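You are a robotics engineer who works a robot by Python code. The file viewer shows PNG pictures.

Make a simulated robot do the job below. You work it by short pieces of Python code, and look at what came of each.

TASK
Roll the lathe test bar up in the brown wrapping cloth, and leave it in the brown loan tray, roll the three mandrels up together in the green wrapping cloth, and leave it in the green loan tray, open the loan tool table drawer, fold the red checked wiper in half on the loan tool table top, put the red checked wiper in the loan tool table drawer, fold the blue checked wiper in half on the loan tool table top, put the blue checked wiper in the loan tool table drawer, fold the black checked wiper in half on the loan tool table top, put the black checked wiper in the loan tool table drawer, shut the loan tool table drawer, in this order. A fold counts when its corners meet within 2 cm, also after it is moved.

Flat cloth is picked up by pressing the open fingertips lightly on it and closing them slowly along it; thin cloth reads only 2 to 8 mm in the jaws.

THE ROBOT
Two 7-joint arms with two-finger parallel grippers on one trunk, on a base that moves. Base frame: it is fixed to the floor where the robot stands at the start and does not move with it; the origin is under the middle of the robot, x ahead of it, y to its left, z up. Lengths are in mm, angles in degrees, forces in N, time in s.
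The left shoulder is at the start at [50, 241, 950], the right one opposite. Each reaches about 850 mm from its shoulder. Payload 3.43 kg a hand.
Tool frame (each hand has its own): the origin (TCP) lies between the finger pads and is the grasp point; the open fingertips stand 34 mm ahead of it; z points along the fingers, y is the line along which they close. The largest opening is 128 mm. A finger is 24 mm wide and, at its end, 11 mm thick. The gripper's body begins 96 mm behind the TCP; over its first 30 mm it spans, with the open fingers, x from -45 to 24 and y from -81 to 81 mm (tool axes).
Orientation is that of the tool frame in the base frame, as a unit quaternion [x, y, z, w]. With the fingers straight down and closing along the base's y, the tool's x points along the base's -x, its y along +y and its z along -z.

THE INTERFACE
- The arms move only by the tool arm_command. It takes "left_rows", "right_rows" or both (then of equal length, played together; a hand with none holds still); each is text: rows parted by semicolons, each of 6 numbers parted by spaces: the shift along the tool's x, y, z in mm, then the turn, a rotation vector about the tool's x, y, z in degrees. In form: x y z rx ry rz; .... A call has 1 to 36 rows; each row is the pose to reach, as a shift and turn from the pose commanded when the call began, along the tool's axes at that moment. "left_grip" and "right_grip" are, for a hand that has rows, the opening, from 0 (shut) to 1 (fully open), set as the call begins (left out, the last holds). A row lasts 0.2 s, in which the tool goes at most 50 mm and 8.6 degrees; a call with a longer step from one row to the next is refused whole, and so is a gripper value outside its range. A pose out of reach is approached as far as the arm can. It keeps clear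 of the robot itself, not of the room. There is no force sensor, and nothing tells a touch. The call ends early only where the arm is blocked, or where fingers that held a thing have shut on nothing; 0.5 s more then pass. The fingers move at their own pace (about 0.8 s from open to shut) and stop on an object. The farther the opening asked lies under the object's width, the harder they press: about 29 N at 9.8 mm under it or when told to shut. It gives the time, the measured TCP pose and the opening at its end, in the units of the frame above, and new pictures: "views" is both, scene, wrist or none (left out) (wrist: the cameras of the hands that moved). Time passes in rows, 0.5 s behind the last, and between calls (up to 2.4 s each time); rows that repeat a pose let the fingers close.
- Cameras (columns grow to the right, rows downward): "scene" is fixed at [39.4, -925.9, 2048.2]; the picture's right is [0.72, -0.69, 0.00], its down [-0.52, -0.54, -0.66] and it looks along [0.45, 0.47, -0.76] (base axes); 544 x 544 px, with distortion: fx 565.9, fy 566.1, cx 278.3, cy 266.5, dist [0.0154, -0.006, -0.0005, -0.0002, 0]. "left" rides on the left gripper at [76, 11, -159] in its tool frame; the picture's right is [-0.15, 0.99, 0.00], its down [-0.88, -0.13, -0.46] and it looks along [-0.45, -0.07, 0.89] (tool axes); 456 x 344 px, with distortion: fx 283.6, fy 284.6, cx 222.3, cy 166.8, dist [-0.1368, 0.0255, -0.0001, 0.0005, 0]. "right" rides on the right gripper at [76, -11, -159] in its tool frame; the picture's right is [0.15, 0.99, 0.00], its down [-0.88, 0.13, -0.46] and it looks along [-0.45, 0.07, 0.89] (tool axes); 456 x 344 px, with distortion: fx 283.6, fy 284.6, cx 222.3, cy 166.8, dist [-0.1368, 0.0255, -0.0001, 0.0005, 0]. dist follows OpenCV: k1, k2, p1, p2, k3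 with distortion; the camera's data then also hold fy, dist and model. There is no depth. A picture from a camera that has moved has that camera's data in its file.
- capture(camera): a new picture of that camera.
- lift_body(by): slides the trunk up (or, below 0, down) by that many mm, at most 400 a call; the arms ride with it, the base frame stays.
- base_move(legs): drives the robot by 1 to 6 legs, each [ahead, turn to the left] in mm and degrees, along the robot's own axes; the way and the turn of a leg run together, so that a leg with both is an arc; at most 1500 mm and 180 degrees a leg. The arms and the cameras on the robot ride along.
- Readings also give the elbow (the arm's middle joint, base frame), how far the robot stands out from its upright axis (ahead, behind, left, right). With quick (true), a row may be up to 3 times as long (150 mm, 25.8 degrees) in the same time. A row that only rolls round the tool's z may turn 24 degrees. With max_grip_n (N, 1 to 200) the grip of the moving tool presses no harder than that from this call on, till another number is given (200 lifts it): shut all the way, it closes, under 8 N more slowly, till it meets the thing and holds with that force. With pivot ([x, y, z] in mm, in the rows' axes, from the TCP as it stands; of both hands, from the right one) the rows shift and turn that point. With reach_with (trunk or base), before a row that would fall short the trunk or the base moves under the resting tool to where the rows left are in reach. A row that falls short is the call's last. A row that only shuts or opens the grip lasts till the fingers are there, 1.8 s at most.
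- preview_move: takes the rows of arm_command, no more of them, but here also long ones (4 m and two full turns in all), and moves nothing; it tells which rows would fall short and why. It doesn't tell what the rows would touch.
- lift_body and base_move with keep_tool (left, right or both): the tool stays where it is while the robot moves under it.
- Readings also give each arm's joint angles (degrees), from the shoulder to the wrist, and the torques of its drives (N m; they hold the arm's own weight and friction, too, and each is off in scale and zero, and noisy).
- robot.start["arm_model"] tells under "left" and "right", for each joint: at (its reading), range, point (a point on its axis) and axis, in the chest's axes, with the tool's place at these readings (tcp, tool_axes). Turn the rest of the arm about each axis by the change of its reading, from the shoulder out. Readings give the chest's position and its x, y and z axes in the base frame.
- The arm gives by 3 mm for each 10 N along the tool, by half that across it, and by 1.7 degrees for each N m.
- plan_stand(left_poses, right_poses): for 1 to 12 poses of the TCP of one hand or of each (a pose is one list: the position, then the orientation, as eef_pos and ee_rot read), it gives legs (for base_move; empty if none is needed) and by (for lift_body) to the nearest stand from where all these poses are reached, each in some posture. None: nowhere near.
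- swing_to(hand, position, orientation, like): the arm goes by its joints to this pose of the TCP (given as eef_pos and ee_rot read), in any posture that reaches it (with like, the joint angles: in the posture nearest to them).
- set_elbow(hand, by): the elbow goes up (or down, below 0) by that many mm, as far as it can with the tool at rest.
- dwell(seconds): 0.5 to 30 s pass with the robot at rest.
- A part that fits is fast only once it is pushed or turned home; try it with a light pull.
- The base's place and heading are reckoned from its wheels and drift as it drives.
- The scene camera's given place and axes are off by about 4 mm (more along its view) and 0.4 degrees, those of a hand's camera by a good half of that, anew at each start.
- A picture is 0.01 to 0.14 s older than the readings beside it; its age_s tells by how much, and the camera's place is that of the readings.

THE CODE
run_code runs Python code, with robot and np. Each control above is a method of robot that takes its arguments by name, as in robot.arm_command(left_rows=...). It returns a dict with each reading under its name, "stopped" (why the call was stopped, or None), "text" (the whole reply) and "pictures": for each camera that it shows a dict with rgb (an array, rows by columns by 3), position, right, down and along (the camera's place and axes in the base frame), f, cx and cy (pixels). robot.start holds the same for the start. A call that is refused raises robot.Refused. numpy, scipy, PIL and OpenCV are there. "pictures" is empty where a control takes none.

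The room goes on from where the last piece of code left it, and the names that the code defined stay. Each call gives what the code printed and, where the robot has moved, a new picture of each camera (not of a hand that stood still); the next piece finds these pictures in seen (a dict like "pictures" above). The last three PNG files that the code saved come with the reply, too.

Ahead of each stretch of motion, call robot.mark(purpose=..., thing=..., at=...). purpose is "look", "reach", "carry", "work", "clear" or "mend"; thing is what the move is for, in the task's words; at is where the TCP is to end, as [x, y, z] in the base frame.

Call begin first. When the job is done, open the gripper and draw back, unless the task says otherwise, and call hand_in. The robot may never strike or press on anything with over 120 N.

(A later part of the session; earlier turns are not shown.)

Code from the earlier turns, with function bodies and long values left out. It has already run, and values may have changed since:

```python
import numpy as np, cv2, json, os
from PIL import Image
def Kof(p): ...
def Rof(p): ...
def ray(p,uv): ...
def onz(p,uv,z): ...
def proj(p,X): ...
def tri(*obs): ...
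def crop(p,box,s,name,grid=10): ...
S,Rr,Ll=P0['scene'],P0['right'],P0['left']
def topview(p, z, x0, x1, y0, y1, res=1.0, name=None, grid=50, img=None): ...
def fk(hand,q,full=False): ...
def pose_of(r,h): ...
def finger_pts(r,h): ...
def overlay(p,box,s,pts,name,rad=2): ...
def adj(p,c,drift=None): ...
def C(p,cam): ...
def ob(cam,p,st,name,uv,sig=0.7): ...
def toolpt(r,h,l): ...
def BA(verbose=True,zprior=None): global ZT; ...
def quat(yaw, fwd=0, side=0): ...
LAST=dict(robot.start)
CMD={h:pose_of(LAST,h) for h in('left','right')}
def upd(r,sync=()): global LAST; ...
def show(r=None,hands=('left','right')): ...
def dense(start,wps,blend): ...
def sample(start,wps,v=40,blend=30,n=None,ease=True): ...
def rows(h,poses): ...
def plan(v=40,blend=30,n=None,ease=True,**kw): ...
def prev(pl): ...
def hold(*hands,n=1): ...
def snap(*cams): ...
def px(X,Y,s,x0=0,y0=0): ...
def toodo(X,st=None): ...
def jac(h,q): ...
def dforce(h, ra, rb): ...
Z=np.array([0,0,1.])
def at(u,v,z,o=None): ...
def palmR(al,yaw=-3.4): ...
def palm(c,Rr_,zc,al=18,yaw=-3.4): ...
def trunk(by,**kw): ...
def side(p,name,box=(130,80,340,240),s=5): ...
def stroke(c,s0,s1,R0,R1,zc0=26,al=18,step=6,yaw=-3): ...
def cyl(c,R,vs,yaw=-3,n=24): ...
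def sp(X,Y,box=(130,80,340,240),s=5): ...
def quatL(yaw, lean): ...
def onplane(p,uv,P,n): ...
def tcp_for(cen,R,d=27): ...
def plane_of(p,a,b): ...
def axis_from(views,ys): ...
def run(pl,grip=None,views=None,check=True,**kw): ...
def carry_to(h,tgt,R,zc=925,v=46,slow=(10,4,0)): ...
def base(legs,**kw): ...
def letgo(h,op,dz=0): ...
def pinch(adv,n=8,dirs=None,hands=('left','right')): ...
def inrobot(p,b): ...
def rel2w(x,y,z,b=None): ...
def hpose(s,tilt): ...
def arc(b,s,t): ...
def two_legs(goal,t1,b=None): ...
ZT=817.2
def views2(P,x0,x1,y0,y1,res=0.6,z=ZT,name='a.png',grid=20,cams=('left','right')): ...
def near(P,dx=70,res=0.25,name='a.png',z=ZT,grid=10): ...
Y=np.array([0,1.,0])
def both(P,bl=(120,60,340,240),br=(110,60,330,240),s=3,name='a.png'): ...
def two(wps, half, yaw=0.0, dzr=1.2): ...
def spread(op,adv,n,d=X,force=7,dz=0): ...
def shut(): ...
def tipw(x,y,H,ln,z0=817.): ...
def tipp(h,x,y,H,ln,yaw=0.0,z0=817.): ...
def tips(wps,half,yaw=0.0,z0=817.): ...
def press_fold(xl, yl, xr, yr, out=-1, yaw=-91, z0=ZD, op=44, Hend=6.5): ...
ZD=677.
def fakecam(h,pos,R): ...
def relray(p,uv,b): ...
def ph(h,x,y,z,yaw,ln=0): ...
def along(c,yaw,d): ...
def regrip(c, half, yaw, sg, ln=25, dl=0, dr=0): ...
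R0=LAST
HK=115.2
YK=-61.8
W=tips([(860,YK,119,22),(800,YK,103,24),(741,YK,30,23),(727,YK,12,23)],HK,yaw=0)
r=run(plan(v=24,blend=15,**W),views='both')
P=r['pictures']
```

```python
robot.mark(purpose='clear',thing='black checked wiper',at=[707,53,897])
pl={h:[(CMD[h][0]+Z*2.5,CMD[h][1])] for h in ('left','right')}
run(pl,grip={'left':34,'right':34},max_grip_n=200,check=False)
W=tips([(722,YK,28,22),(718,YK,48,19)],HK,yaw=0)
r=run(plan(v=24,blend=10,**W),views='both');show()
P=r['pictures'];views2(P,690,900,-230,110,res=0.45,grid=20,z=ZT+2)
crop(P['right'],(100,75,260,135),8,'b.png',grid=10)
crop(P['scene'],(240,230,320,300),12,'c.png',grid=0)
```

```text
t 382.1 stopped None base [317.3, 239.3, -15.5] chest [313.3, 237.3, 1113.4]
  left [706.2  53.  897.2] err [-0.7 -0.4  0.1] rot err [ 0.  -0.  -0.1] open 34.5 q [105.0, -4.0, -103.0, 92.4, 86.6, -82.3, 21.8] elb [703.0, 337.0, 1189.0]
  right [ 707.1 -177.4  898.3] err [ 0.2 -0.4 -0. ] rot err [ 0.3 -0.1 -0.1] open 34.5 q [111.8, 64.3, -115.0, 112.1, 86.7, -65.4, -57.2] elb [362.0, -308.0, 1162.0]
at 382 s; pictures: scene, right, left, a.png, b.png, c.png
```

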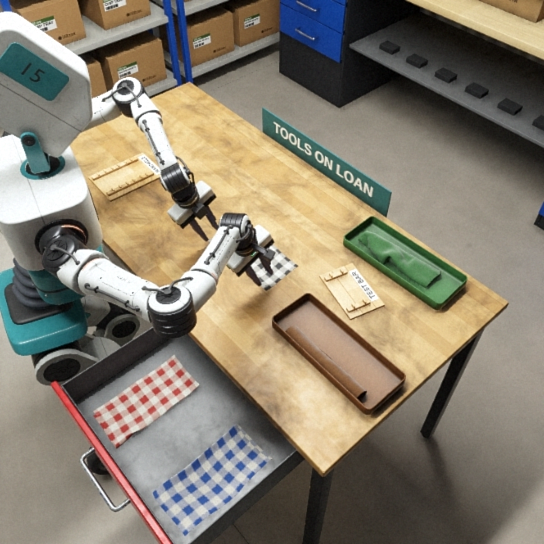

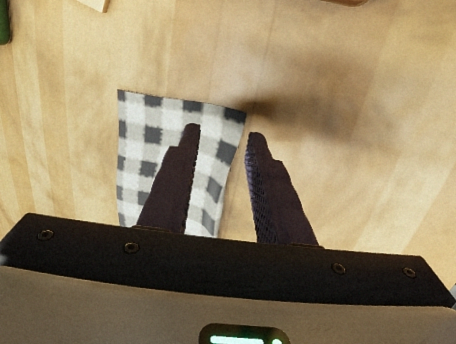

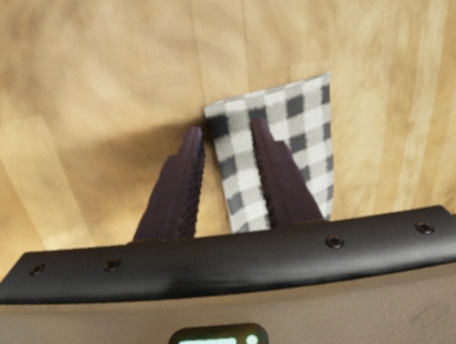

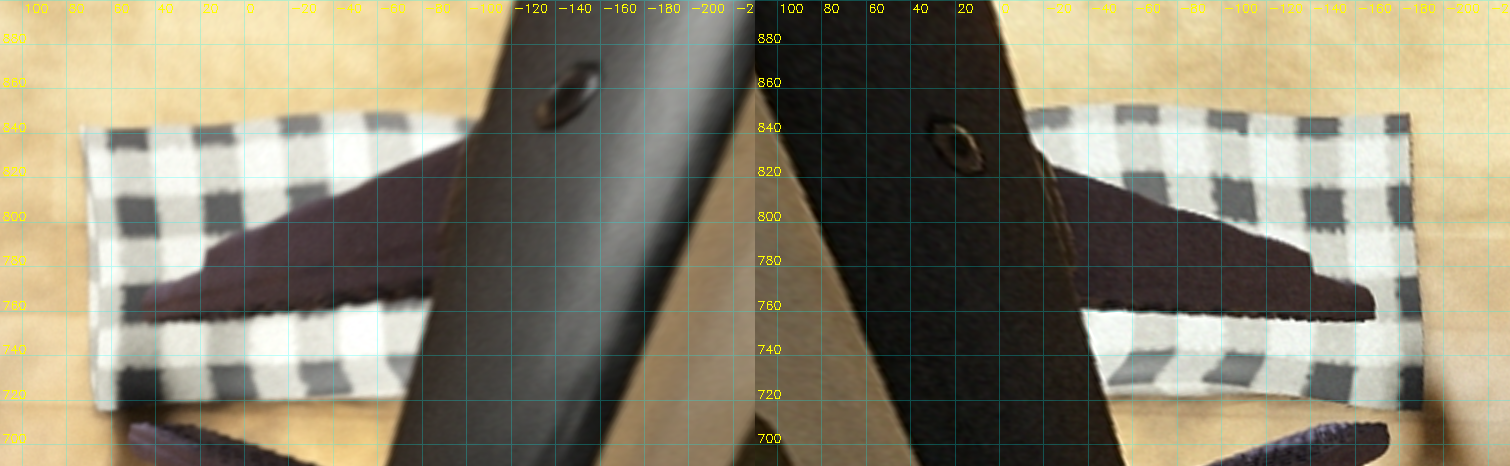

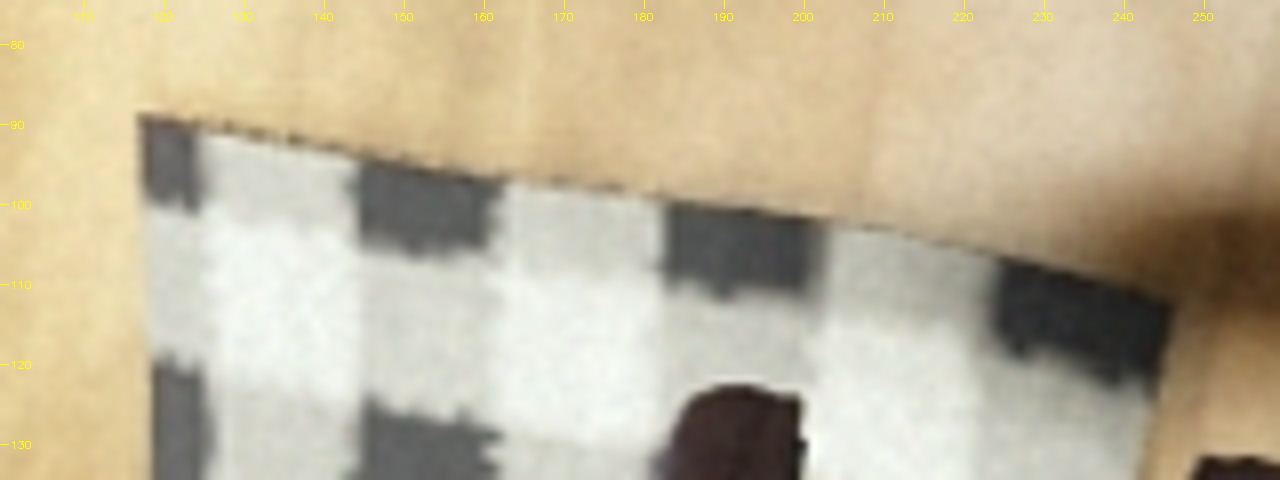

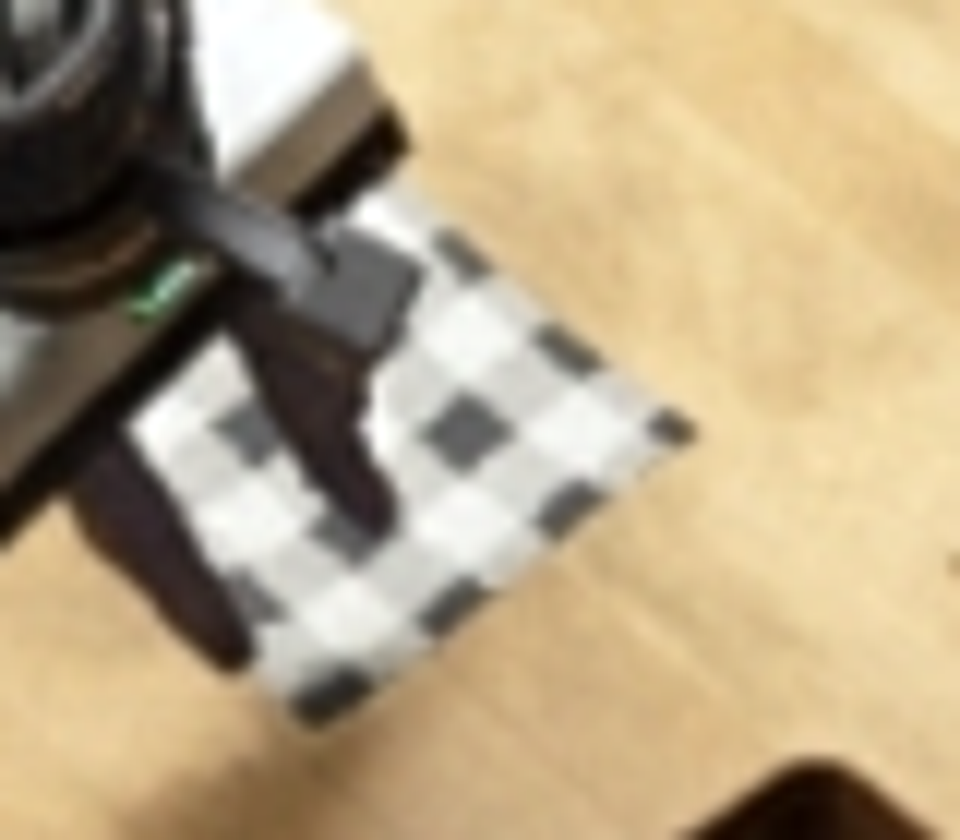

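```python
robot.mark(purpose='reach',thing='black checked wiper',at=[715,38,857])
HK2=100.;cK=(726.,-61.5)
regrip(cK,HK2,0,+1)
P=snap('left','right');both(P,(180,60,400,240),(60,60,280,240),s=3,name='b.png')
```

```text
t 383.2 stopped None base [317.3, 239.3, -15.5] chest [313.0, 237.6, 1113.8]
  left [710.5  38.2 862.1] err [-1.1 -0.3  1.1] rot err [ 0.  -0.1 -0.1] open 34.5 q [103.2, -9.5, -108.8, 90.3, 80.0, -79.7, 27.1] elb [693.0, 309.0, 1177.0]
  right [ 711.9 -161.2  863.8] err [0.3 0.3 1.6] rot err [ 0.   0.  -0.1] open 34.5 q [106.6, 65.2, -116.7, 117.0, 74.3, -56.7, -48.6] elb [361.0, -311.0, 1147.0]
t 384.9 stopped None base [317.3, 239.3, -15.5] chest [313.4, 237.2, 1113.7]
  left [714.   37.7 856.4] err [-0.6 -0.8 -0.4] rot err [ 0.  -0.1 -0.1] open 2.3 q [102.5, -9.6, -109.4, 89.7, 79.4, -79.3, 26.8] elb [693.0, 309.0, 1173.0]
  right [ 716.6 -161.6  859.3] err [ 2.  -0.1  1.3] rot err [ 0.  -0.1 -0.1] open 2.1 q [105.8, 64.4, -116.7, 116.1, 73.8, -56.0, -48.4] elb [365.0, -310.0, 1146.0]
at 385 s; pictures: scene, right, left, b.png
```

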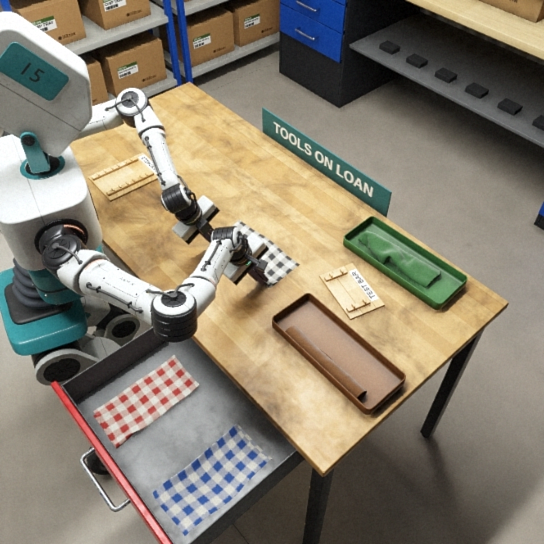

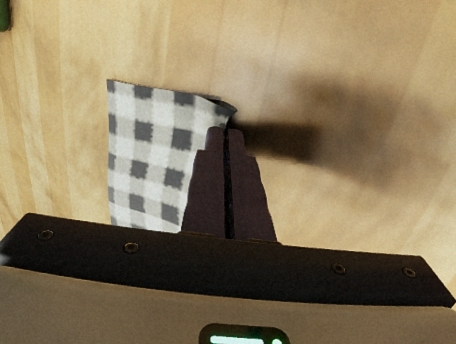

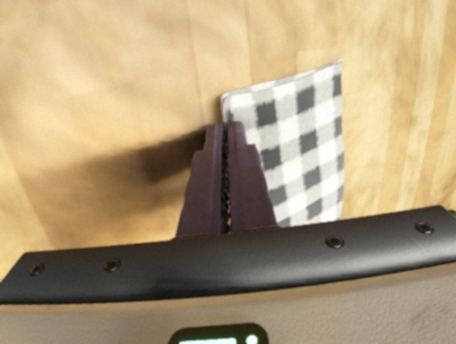

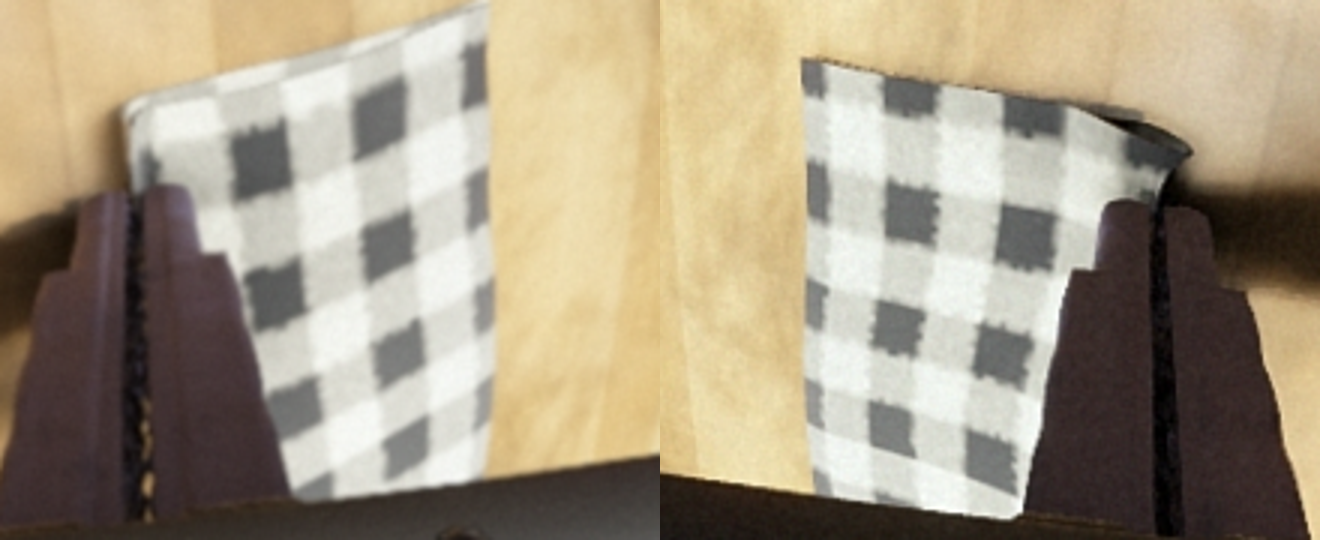

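```python
robot.mark(purpose='carry',thing='black checked wiper',at=[415,-240,742])
hd=LAST['robot x, y, heading'][2];cp=rel2w(470,90,0);print(cp)
W1=tips([(742,-61.5,70,22),(755,-40,160,16)],HK2-0.3,yaw=0);W2=tips([(cp[0],cp[1],185,12)],HK2-0.3,yaw=hd)
r=run(plan(v=34,blend=40,left=W1['left']+W2['left'],right=W1['right']+W2['right']),views='both');show()
P=r['pictures'];both(P,(160,40,290,170),(170,40,300,170),s=5,name='b.png')
def chk(legs):
    b0=LAST['robot x, y, heading'];mx=-1e9;my=1e9
    for k in range(1,11):
        for bb in (arc(b0,legs[0][0]*k/10,legs[0][1]*k/10),arc(arc(b0,*legs[0]),legs[1][0]*k/10,legs[1][1]*k/10)):
            cs=np.array([rel2w(x,y,0,list(bb)) for x in (-170,89) for y in (-190,190)]);mx=max(mx,cs[:,0].max());my=min(my,cs[:,1].min())
    return int(mx),int(my)
for t1 in (-40,-50,-60):
    legs=two_legs([220,240,-91.5],t1);print(legs,chk(legs))
```

```text
[794.3 200.4   0. ]
t 388.2 stopped None base [317.3, 239.3, -15.5] chest [313.3, 237.3, 1112.9]
  left [ 813.2  297.9 1035.7] err [-0.9 -0.5  0.4] rot err [ 0.1 -0.2 -0.3] open 2.2 q [114.6, 44.7, -92.2, 105.9, 100.2, -93.9, -28.9] elb [686.0, 595.0, 1210.0]
  right [ 761.3  106.3 1036.6] err [0.5 0.1 0.1] rot err [ 0.2 -0.1 -0.1] open 2.0 q [122.4, 12.3, -102.1, 89.1, 110.3, -83.0, -16.4] elb [536.0, -124.0, 1274.0]
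[[-154.3, -40.0], [92.4, -36.0]] (449, 35)
[[-159.7, -50.0], [102.7, -26.0]] (452, 35)
[[-164.3, -60.0], [112.3, -16.0]] (454, 35)
at 388 s; pictures: scene, right, left, b.png
```

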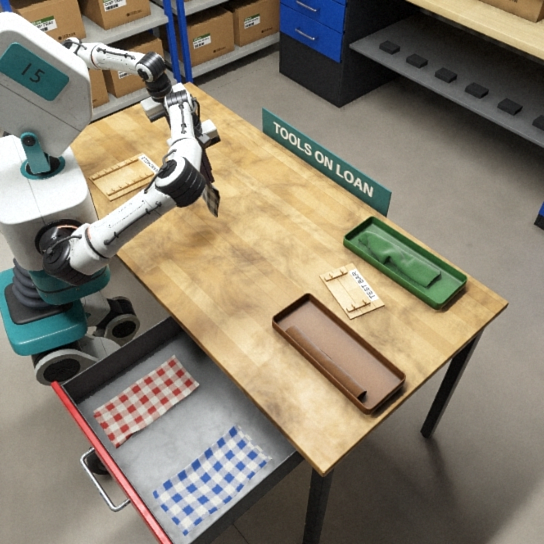

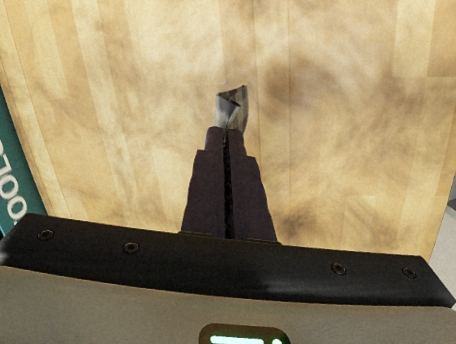

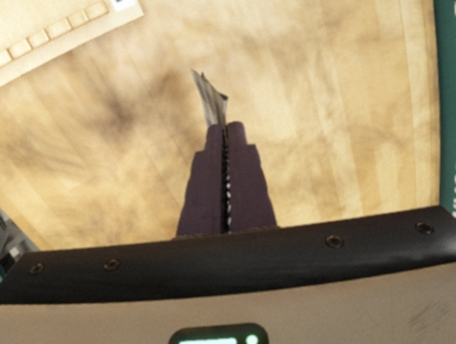

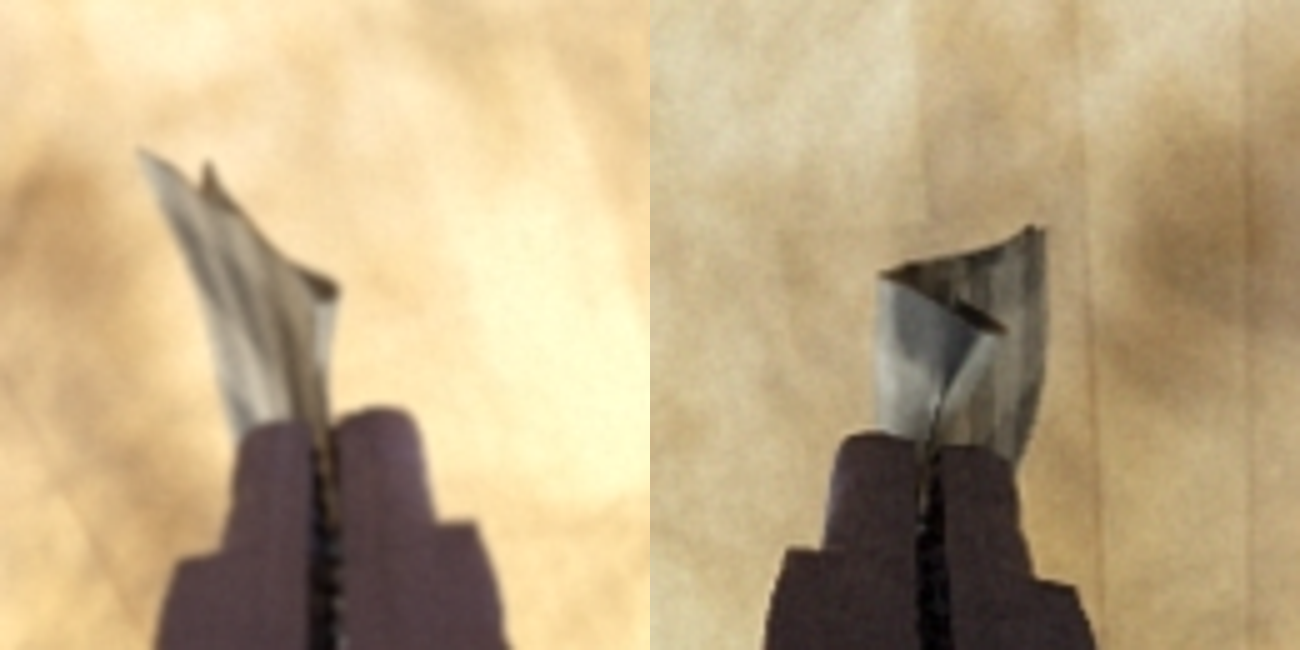

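```python
legs=two_legs([220,172,-91.5],-52);print(legs,chk(legs))
r=base(legs);print(r['text'][-160:])
PD=snap('left','right');crop(PD['left'],(0,0,456,344),2,'b.png',grid=50);crop(PD['right'],(0,0,456,344),2,'c.png',grid=50)
```

```text
[[-181.5, -52.0], [188.0, -24.0]] (450, 35)
t 394.1 stopped None base [215.1, 169.0, -92.2] chest [217.2, 170.5, 1112.9]
  left [ 393.4 -301.3 1035.3] err [0. 0. 0.] rot err [0. 0. 0.] open 2.2 q [114.5, 44.8, -92.2, 106.0, 100.1, -93.8, -28.8] elb [653.0, -108.0, 1209.0]
  right [ 194.9 -295.6 1036.7] err [0. 0. 0.] rot err [0. 0. 0.] open 2.0 q [122.4, 12.2, -101.9, 89.2, 110.0, -83.3, -16.4] elb [-81.0, -131.0, 1274.0]
s out: [510.0, 280.0, 510.0, 350.0]
chest position: [217.2, 170.5, 1112.9]
chest axes: [[-0.0347, -0.9994, 0.0], [0.9994, -0.0347, 0.0001], [-0.0001, 0.0, 1.0]]
at 394 s; pictures: scene, right, left, b.png, c.png
```

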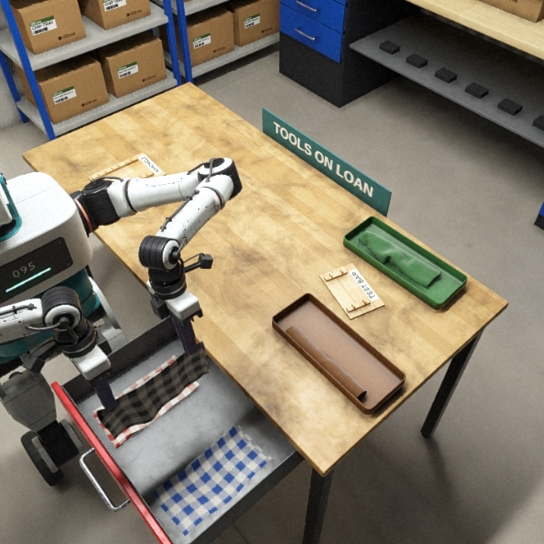

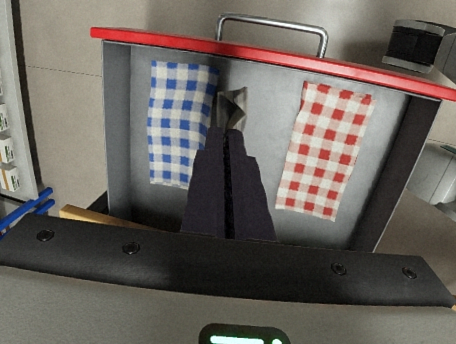

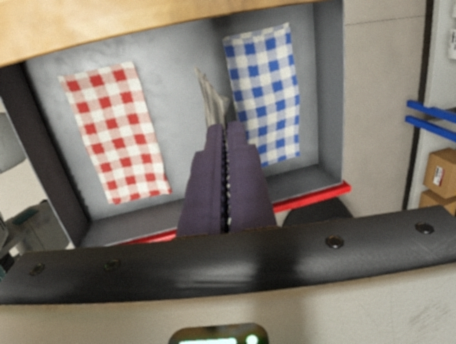

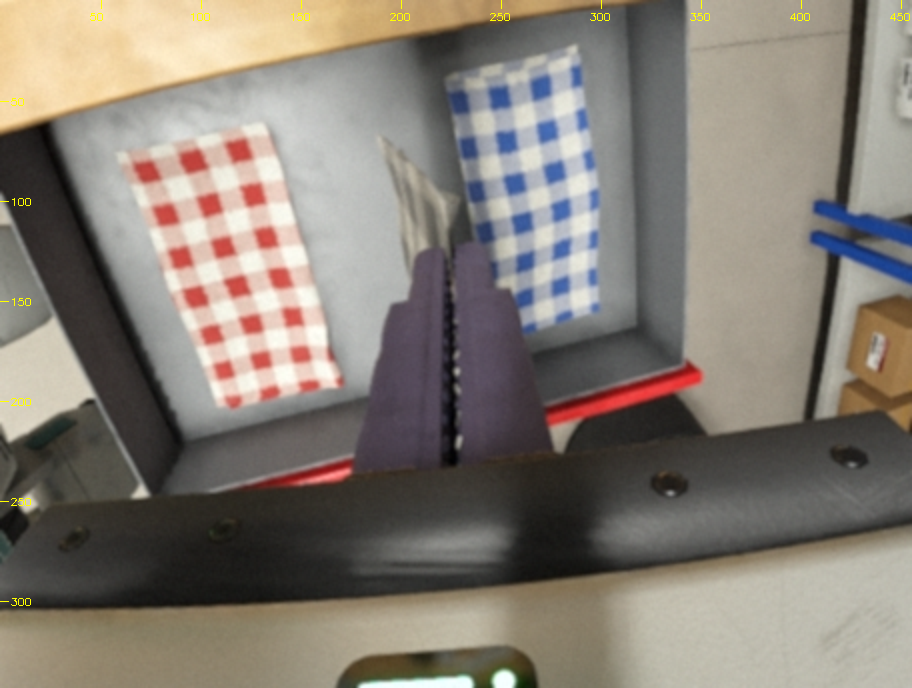

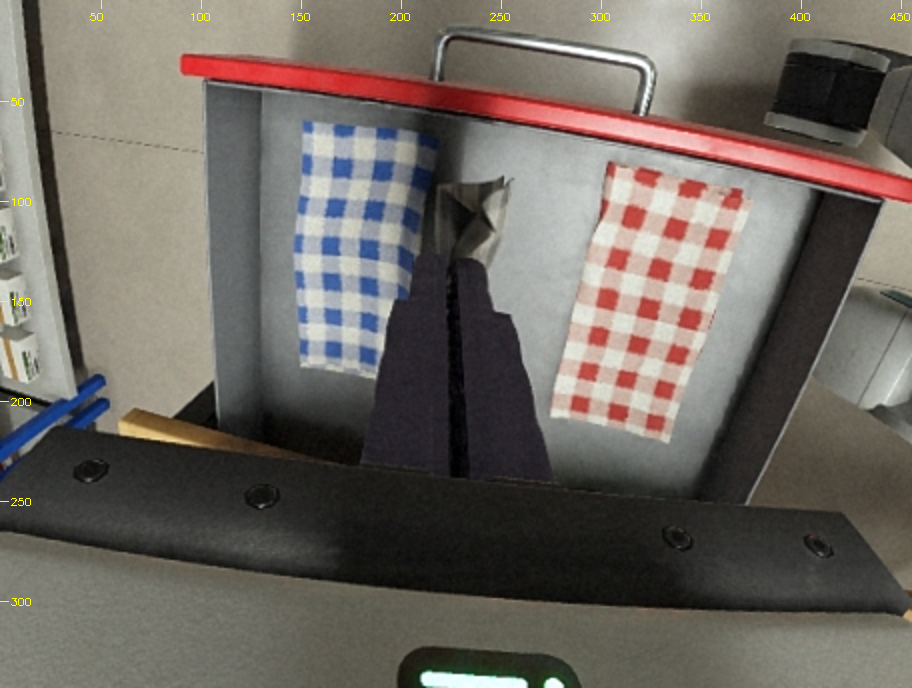

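```python
L_=C(PD['left'],'left');R_=C(PD['right'],'right')
print('red fold',[onz(L_,uv,682)[:2].round() for uv in ((133,62),(171,191))],[onz(R_,uv,682)[:2].round() for uv in ((304,80),(275,207))])
print('blue fold',[onz(L_,uv,684)[:2].round() for uv in ((223,38),(233,100))],[onz(R_,uv,684)[:2].round() for uv in ((219,69),(209,120))])
print('front wall top',[onz(R_,uv,772)[:2].round() for uv in ((102,40),(280,65),(440,100))])
print('table edge',[onz(L_,uv,817)[:2].round() for uv in ((5,66),(150,28),(290,3))])
print('handle',[onz(R_,uv,727)[:2].round() for uv in ((228,17),(270,21),(318,31))])
for z in (875,885,895): print('hem',z,onz(L_,(189,68),z).round(),onz(R_,(254,89),z).round())
print([ (pose_of(LAST,h)[0]+pose_of(LAST,h)[1].apply([0,0,34])).round() for h in ('left','right')])
```

```text
red fold [array([ 440., -226.]), array([ 185., -224.])] [array([ 181., -228.]), array([ 444., -227.])]
blue fold [array([ 446., -383.]), array([ 337., -381.])] [array([ 186., -377.]), array([ 282., -386.])]
front wall top [array([ 152., -553.]), array([ 155., -273.]), array([161., -42.])]
table edge [array([482., -90.]), array([ 481., -271.]), array([ 479., -450.])]
handle [array([ 100., -364.]), array([  98., -299.]), array([ 102., -226.])]
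hem 875 [ 432. -303.  875.] [ 176. -296.  875.]
hem 885 [ 433. -302.  885.] [ 174. -295.  885.]
hem 895 [ 434. -301.  895.] [ 172. -294.  895.]
[array([ 393., -308., 1002.]), array([ 195., -303., 1003.])]
at 394 s; pictures: none, as the robot has not moved
```

```python
W=tips([(302,-368,250,17),(304,-385,185,20),(304,-385,137,21),(304.5,-366,119,22),(305,-331,102,22),(306,-268,48,22),(306.5,-250,32,22)],HK2-0.3,yaw=-91,z0=ZD)
PL=plan(v=27,blend=15,**W)
r=run(PL,views='both');show()
P=r['pictures'];views2(P,150,490,-420,-190,res=0.5,grid=20,z=ZD+2)
both(P,(180,60,400,240),(60,60,280,240),s=3,name='b.png')
```

```text
t 400.3 stopped None base [215.1, 168.9, -92.2] chest [217.4, 170.4, 1113.2]
  left [ 406.1 -239.   741. ] err [-0.3  0.   0.5] rot err [ 0.2 -0.1 -0.1] open 2.2 q [80.9, 51.7, -113.7, 126.9, 42.4, -68.2, 0.4] elb [681.0, -99.0, 1073.0]
  right [ 207.5 -235.8  741.8] err [ 0.5 -0.3  0.1] rot err [-0.1  0.2  0. ] open 2.0 q [97.3, 1.6, -126.5, 107.5, 61.4, -61.2, 27.3] elb [-29.0, -181.0, 1141.0]
at 400 s; pictures: scene, right, left, a.png, b.png
```

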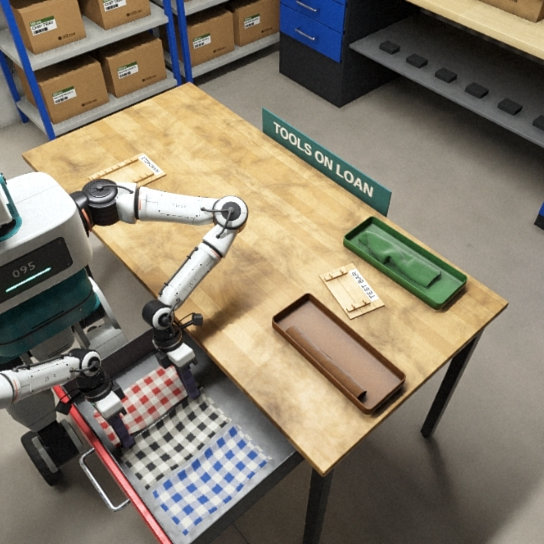

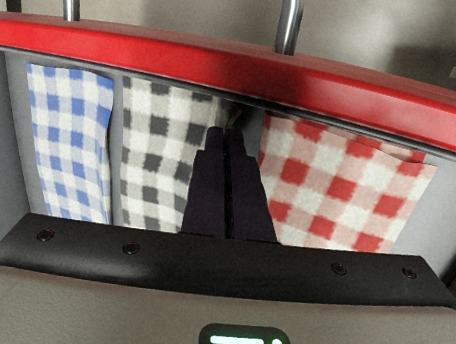

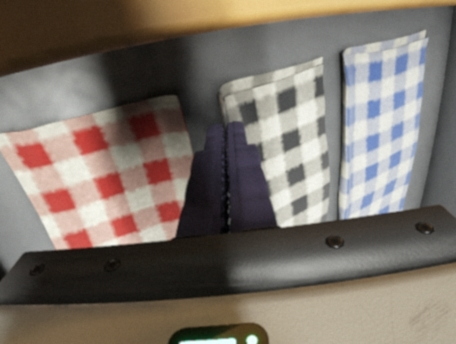

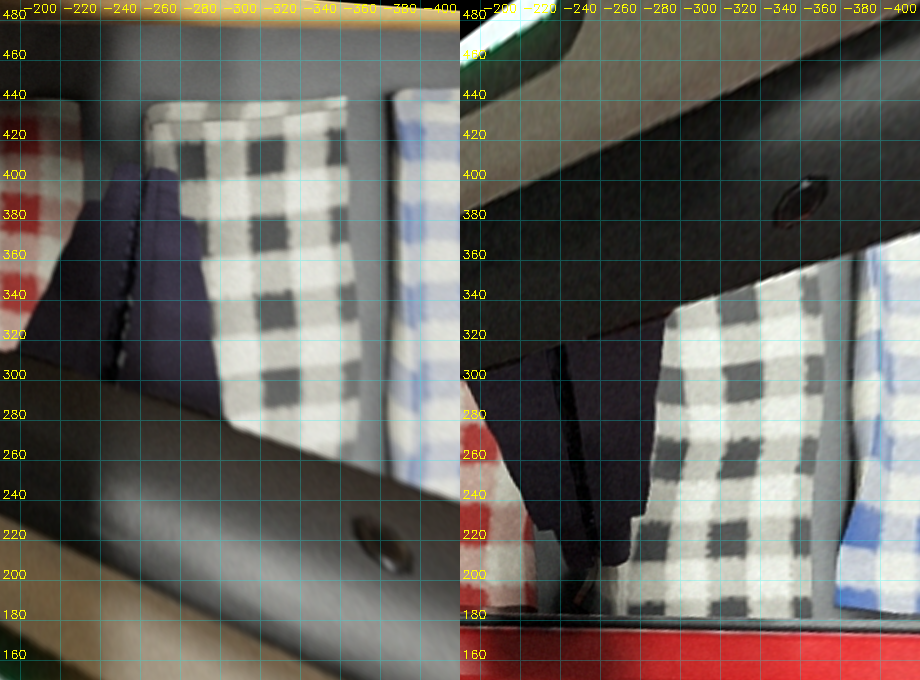

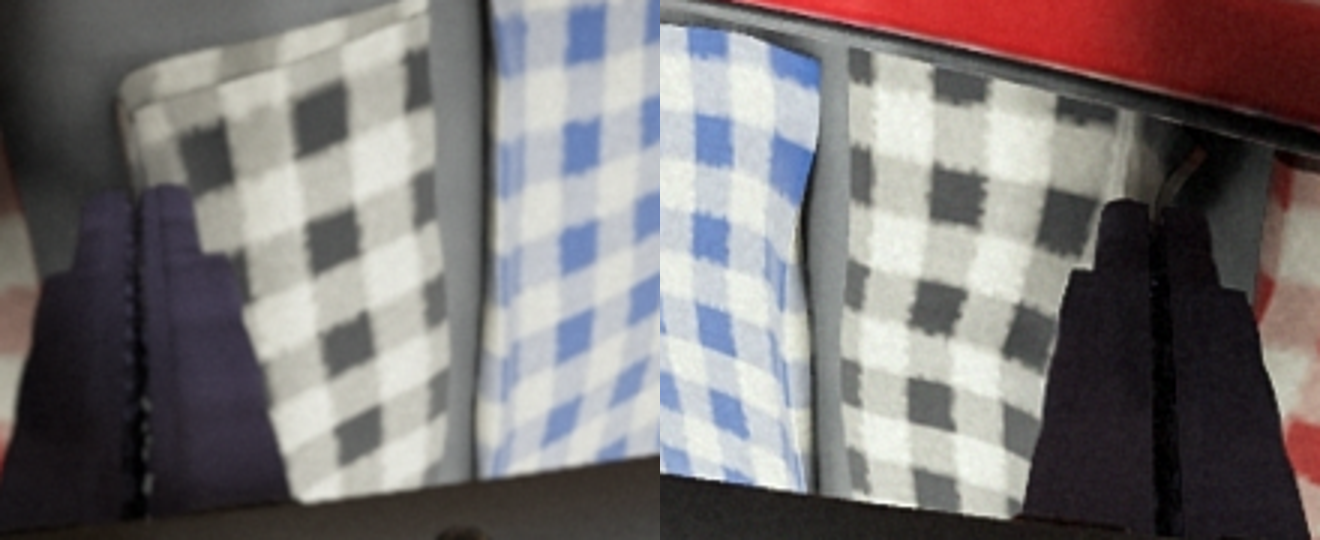

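```python
robot.mark(purpose='clear',thing='black checked wiper',at=[407,-240,860])
run(hold('left','right'),grip={'left':40,'right':40},max_grip_n=200)
W=tips([(306.5,-241,68,19),(306.5,-240,145,5)],HK2,yaw=-91,z0=ZD)
r=run(plan(v=38,blend=30,**W),views='both');show()
P=r['pictures'];PKD=P;views2(P,150,490,-400,-70,res=0.45,grid=20,z=ZD+2)
crop(P['scene'],(80,340,290,544),5,'b.png',grid=0)
```

```text
t 403.1 stopped None base [215.1, 168.9, -92.2] chest [217.4, 170.2, 1114.7]
  left [ 407.  -239.3  855.5] err [ 0.5 -0.5 -0.4] rot err [-0.2  0.1 -0.1] open 40.2 q [97.2, 51.9, -103.1, 121.2, 85.0, -79.5, -19.5] elb [681.0, -102.0, 1136.0]
  right [ 206.8 -235.1  857.2] err [0.2 0.2 0.1] rot err [-0.2 -0.2  0.1] open 40.0 q [107.1, 10.0, -112.2, 102.3, 97.8, -67.9, -2.6] elb [-71.0, -167.0, 1198.0]
at 403 s; pictures: scene, right, left, a.png, b.png
```

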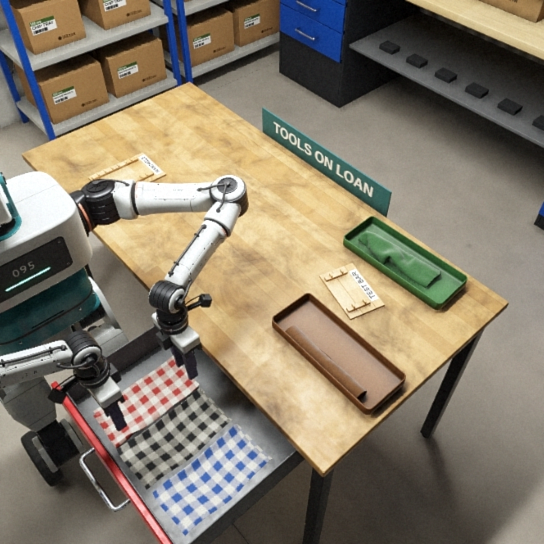

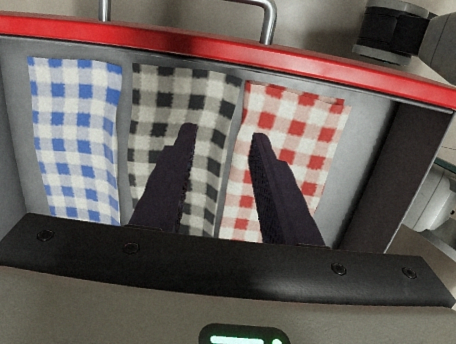

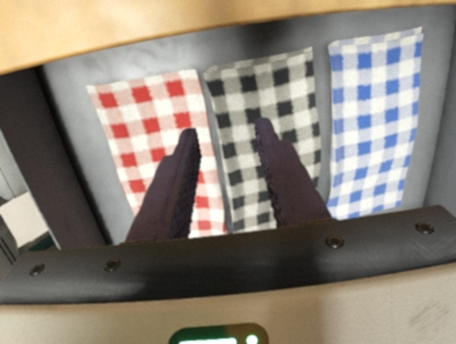

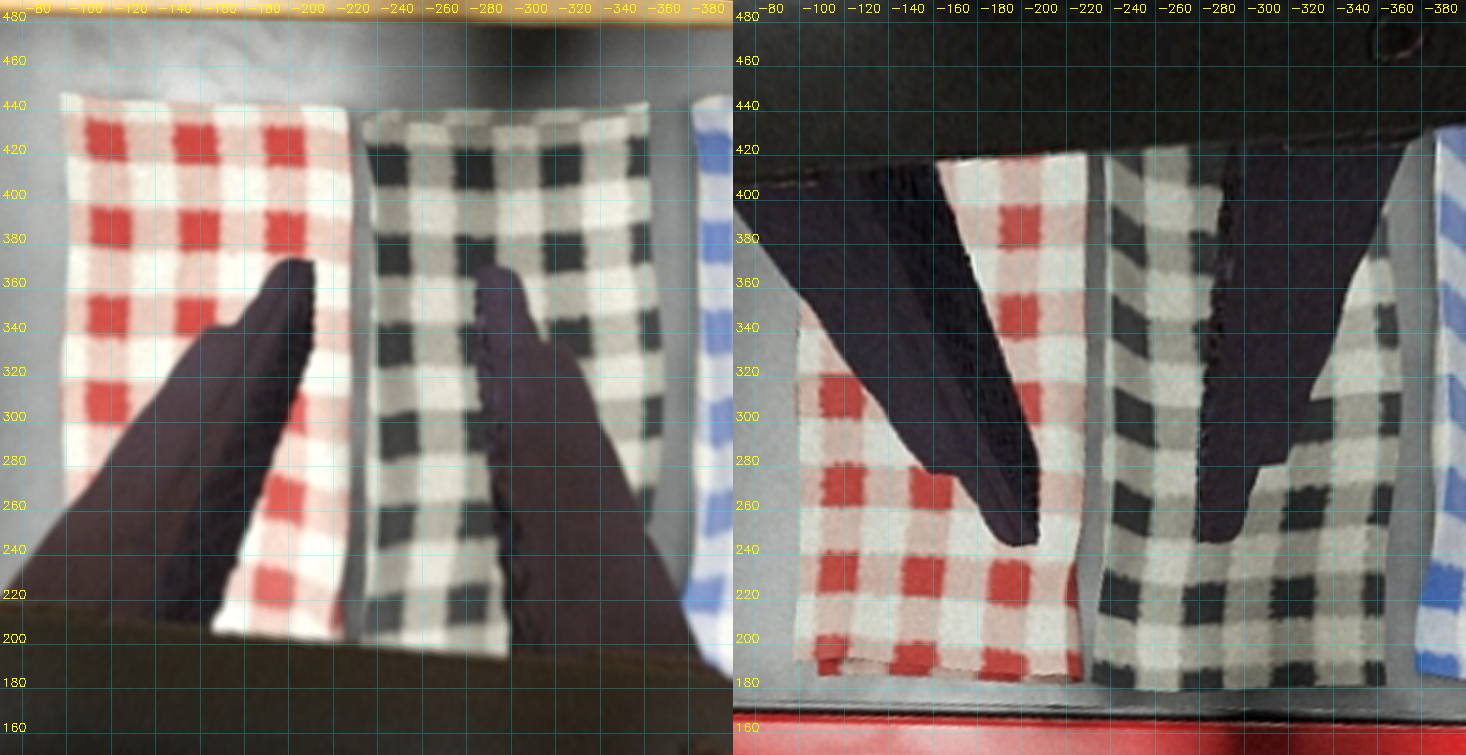

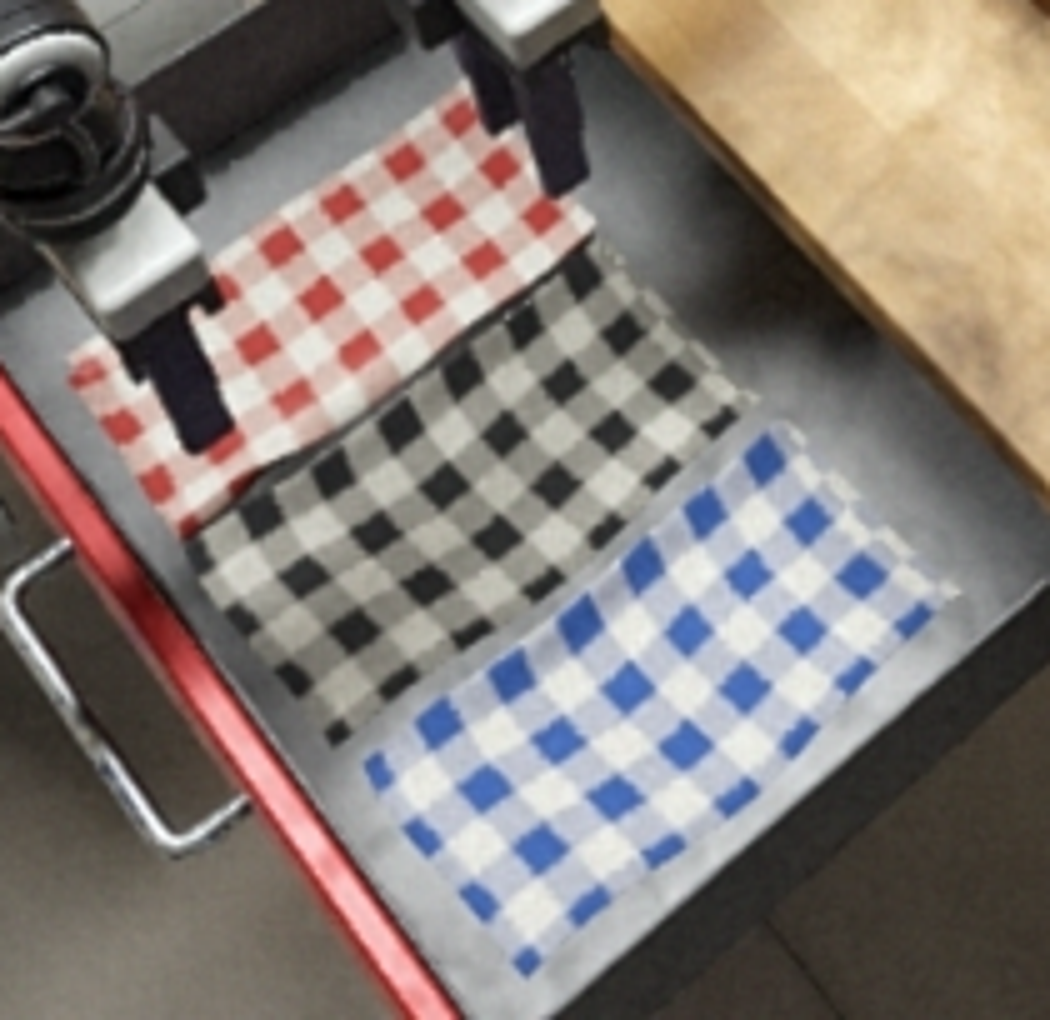

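```python
RP=quat(-1,fwd=28);BAR0=np.array([99.5,-296,727.]);DA=np.array([np.cos(np.radians(-1.1)),np.sin(np.radians(-1.1)),0])
def pp(s): return (BAR0+DA*s-RP.apply([-17.5,0,18]),RP)
print(pp(0)[0],pp(355)[0])
robot.mark(purpose='reach',thing='loan tool table drawer',at=pp(-12)[0].tolist())
hd=LAST['robot x, y, heading'][2]
PL=plan(v=36,blend=30,right=[(np.array([150,-270,872.]),quat(-1,fwd=10)),(np.array([48,-295,850.]),quat(-1,fwd=25)),pp(-14)],
        left=[(np.array([420,-235,930.]),quat(-181)),(np.array([545,-170,990.]),quat(-181))])
print([(p[0]+p[1].apply([0,0,34])).round() for p in PL['right']])
r=run(PL,views='both');show();R0=LAST
p=C(r['pictures']['right'],'right');overlay(p,(0,0,456,344),2,np.array([BAR0+Y*s for s in range(-60,61,20)]),'a.png')
prev(plan(v=26,right=[pp(358)]))
```

```text
[  75.6 -295.7  734.7] [ 430.5 -302.5  734.7]
[array([ 193., -246.,  827.]), array([ 167., -262.,  834.]), array([ 138., -275.,  834.]), array([ 107., -283.,  828.]), array([  77., -291.,  820.]), array([  66., -295.,  791.]), array([  71., -295.,  756.]), array([  75., -295.,  722.]), array([  78., -295.,  705.])]
t 405.4 stopped None base [215.1, 168.9, -92.2] chest [217.3, 170.3, 1112.7]
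  left [ 545.9 -170.7  989.1] err [ 0.9 -0.7 -0.9] rot err [-0.1  0.  -0.1] open 40.2 q [114.7, 79.2, -93.0, 125.1, 106.3, -104.5, -41.2] elb [755.0, 30.0, 1144.0]
  right [  61.7 -295.9  734.1] err [ 0.1 -0.5 -0.6] rot err [-0.1 -0.2  0. ] open 40.0 q [81.4, 44.0, -109.1, 90.5, 109.1, -46.7, -57.0] elb [-235.0, -97.0, 1071.0]
16 rows: right hand would fall short: row 16 (row 16: the arm would meet the robot's body; short by 3.0 mm and 0.0 degrees; the last pose is in reach with the trunk moved by -50.0 mm; with reach_with the robot looks for a place from which the rows are in reach)
at 405 s; pictures: scene, right, left, a.png
```

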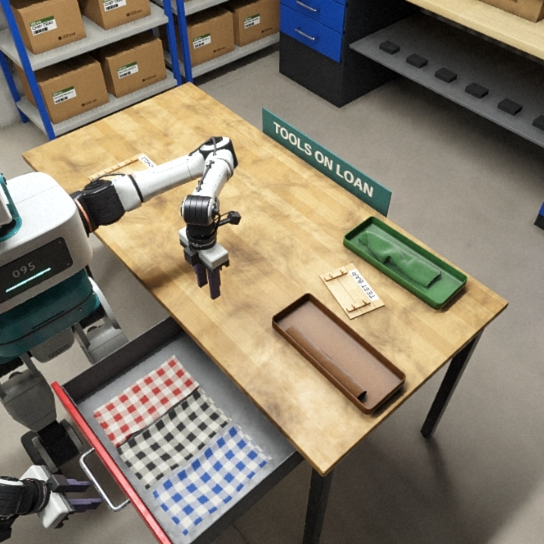

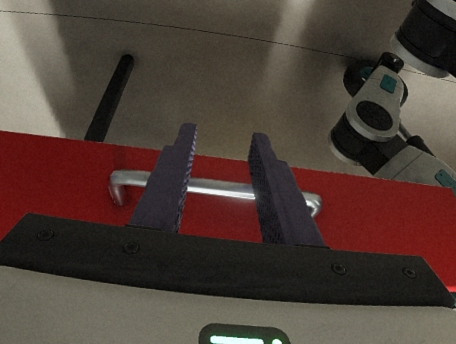

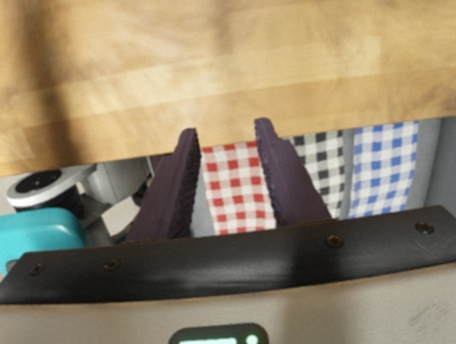

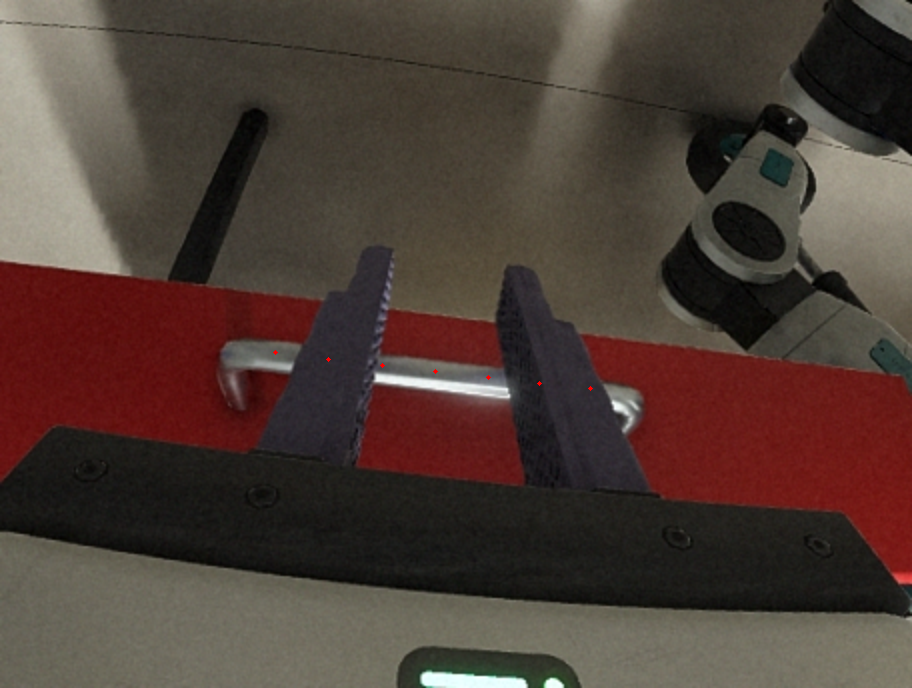

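```python
def pp(s,t):
    R=quat(-1,fwd=t);return (BAR0+DA*s-R.apply([-17.5,0,18]),R)
ss=[-6,4,20]+list(np.linspace(44,308,12))+[326,338,344]
PL={'right':[pp(s,28+9*max(0,s)/358) for s in ss]}
prev({'right':PL['right']+[pp(354,37),pp(364,37)]})
robot.mark(purpose='work',thing='loan tool table drawer',at=pp(357,37)[0].tolist())
r=run(PL,views='both');show(hands=('right',));R1=LAST
crop(r['pictures']['scene'],(160,320,340,500),5,'b.png',grid=0)
```

```text
20 rows: every row is in reach
t 409.4 stopped None base [215.2, 168.9, -92.2] chest [217.3, 170.0, 1112.7]
  right [ 418.  -302.5  728.9] err [-0.7 -0.2 -2.1] rot err [-0.2  0.3  0.1] open 39.9 q [73.0, -8.9, -104.4, 54.2, 106.1, -39.7, -38.6] elb [32.0, -162.0, 1019.0]
at 409 s; pictures: scene, right, b.png
```

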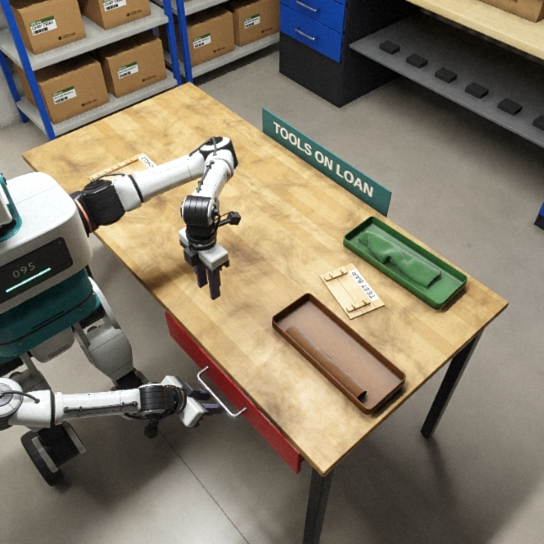

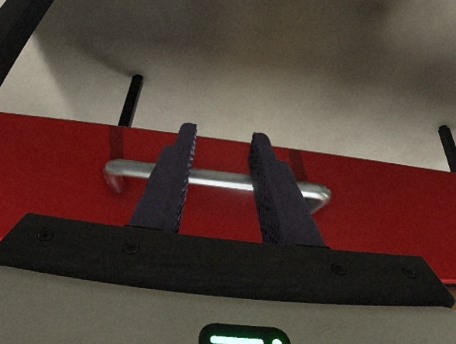

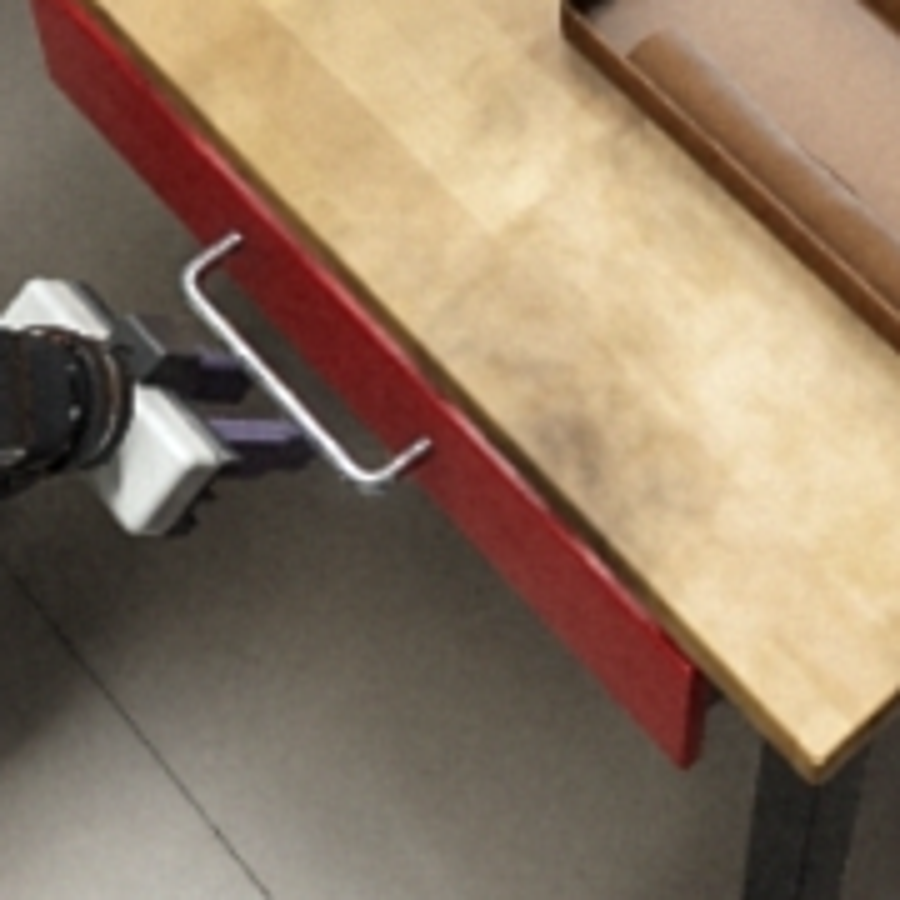

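```python
r=run({'right':[pp(s,37) for s in (349,354,358,361,363)]},check=False,views='both');show(hands=('right',));print(dforce('right',R1,LAST))
a=np.array(Image.fromarray(r['pictures']['scene']['rgb']).crop((215,385,335,495)).resize((720,660),Image.BICUBIC))
b=np.array(Image.fromarray(S['rgb']).crop((215,385,335,495)).resize((720,660),Image.BICUBIC))
Image.fromarray(np.hstack([a,b])).save('a.png')
```

```text
t 411.1 stopped None base [215.0, 168.9, -92.2] chest [216.9, 170.2, 1112.7]
  right [ 433.3 -303.7  729. ] err [-4.3 -1.  -1.8] rot err [-0.1  0.2  0.3] open 40.2 q [71.6, -12.1, -102.8, 49.4, 106.4, -41.0, -40.9] elb [48.0, -156.0, 1014.0]
[-6.3  1.4  1.5]
at 411 s; pictures: scene, right, a.png
```

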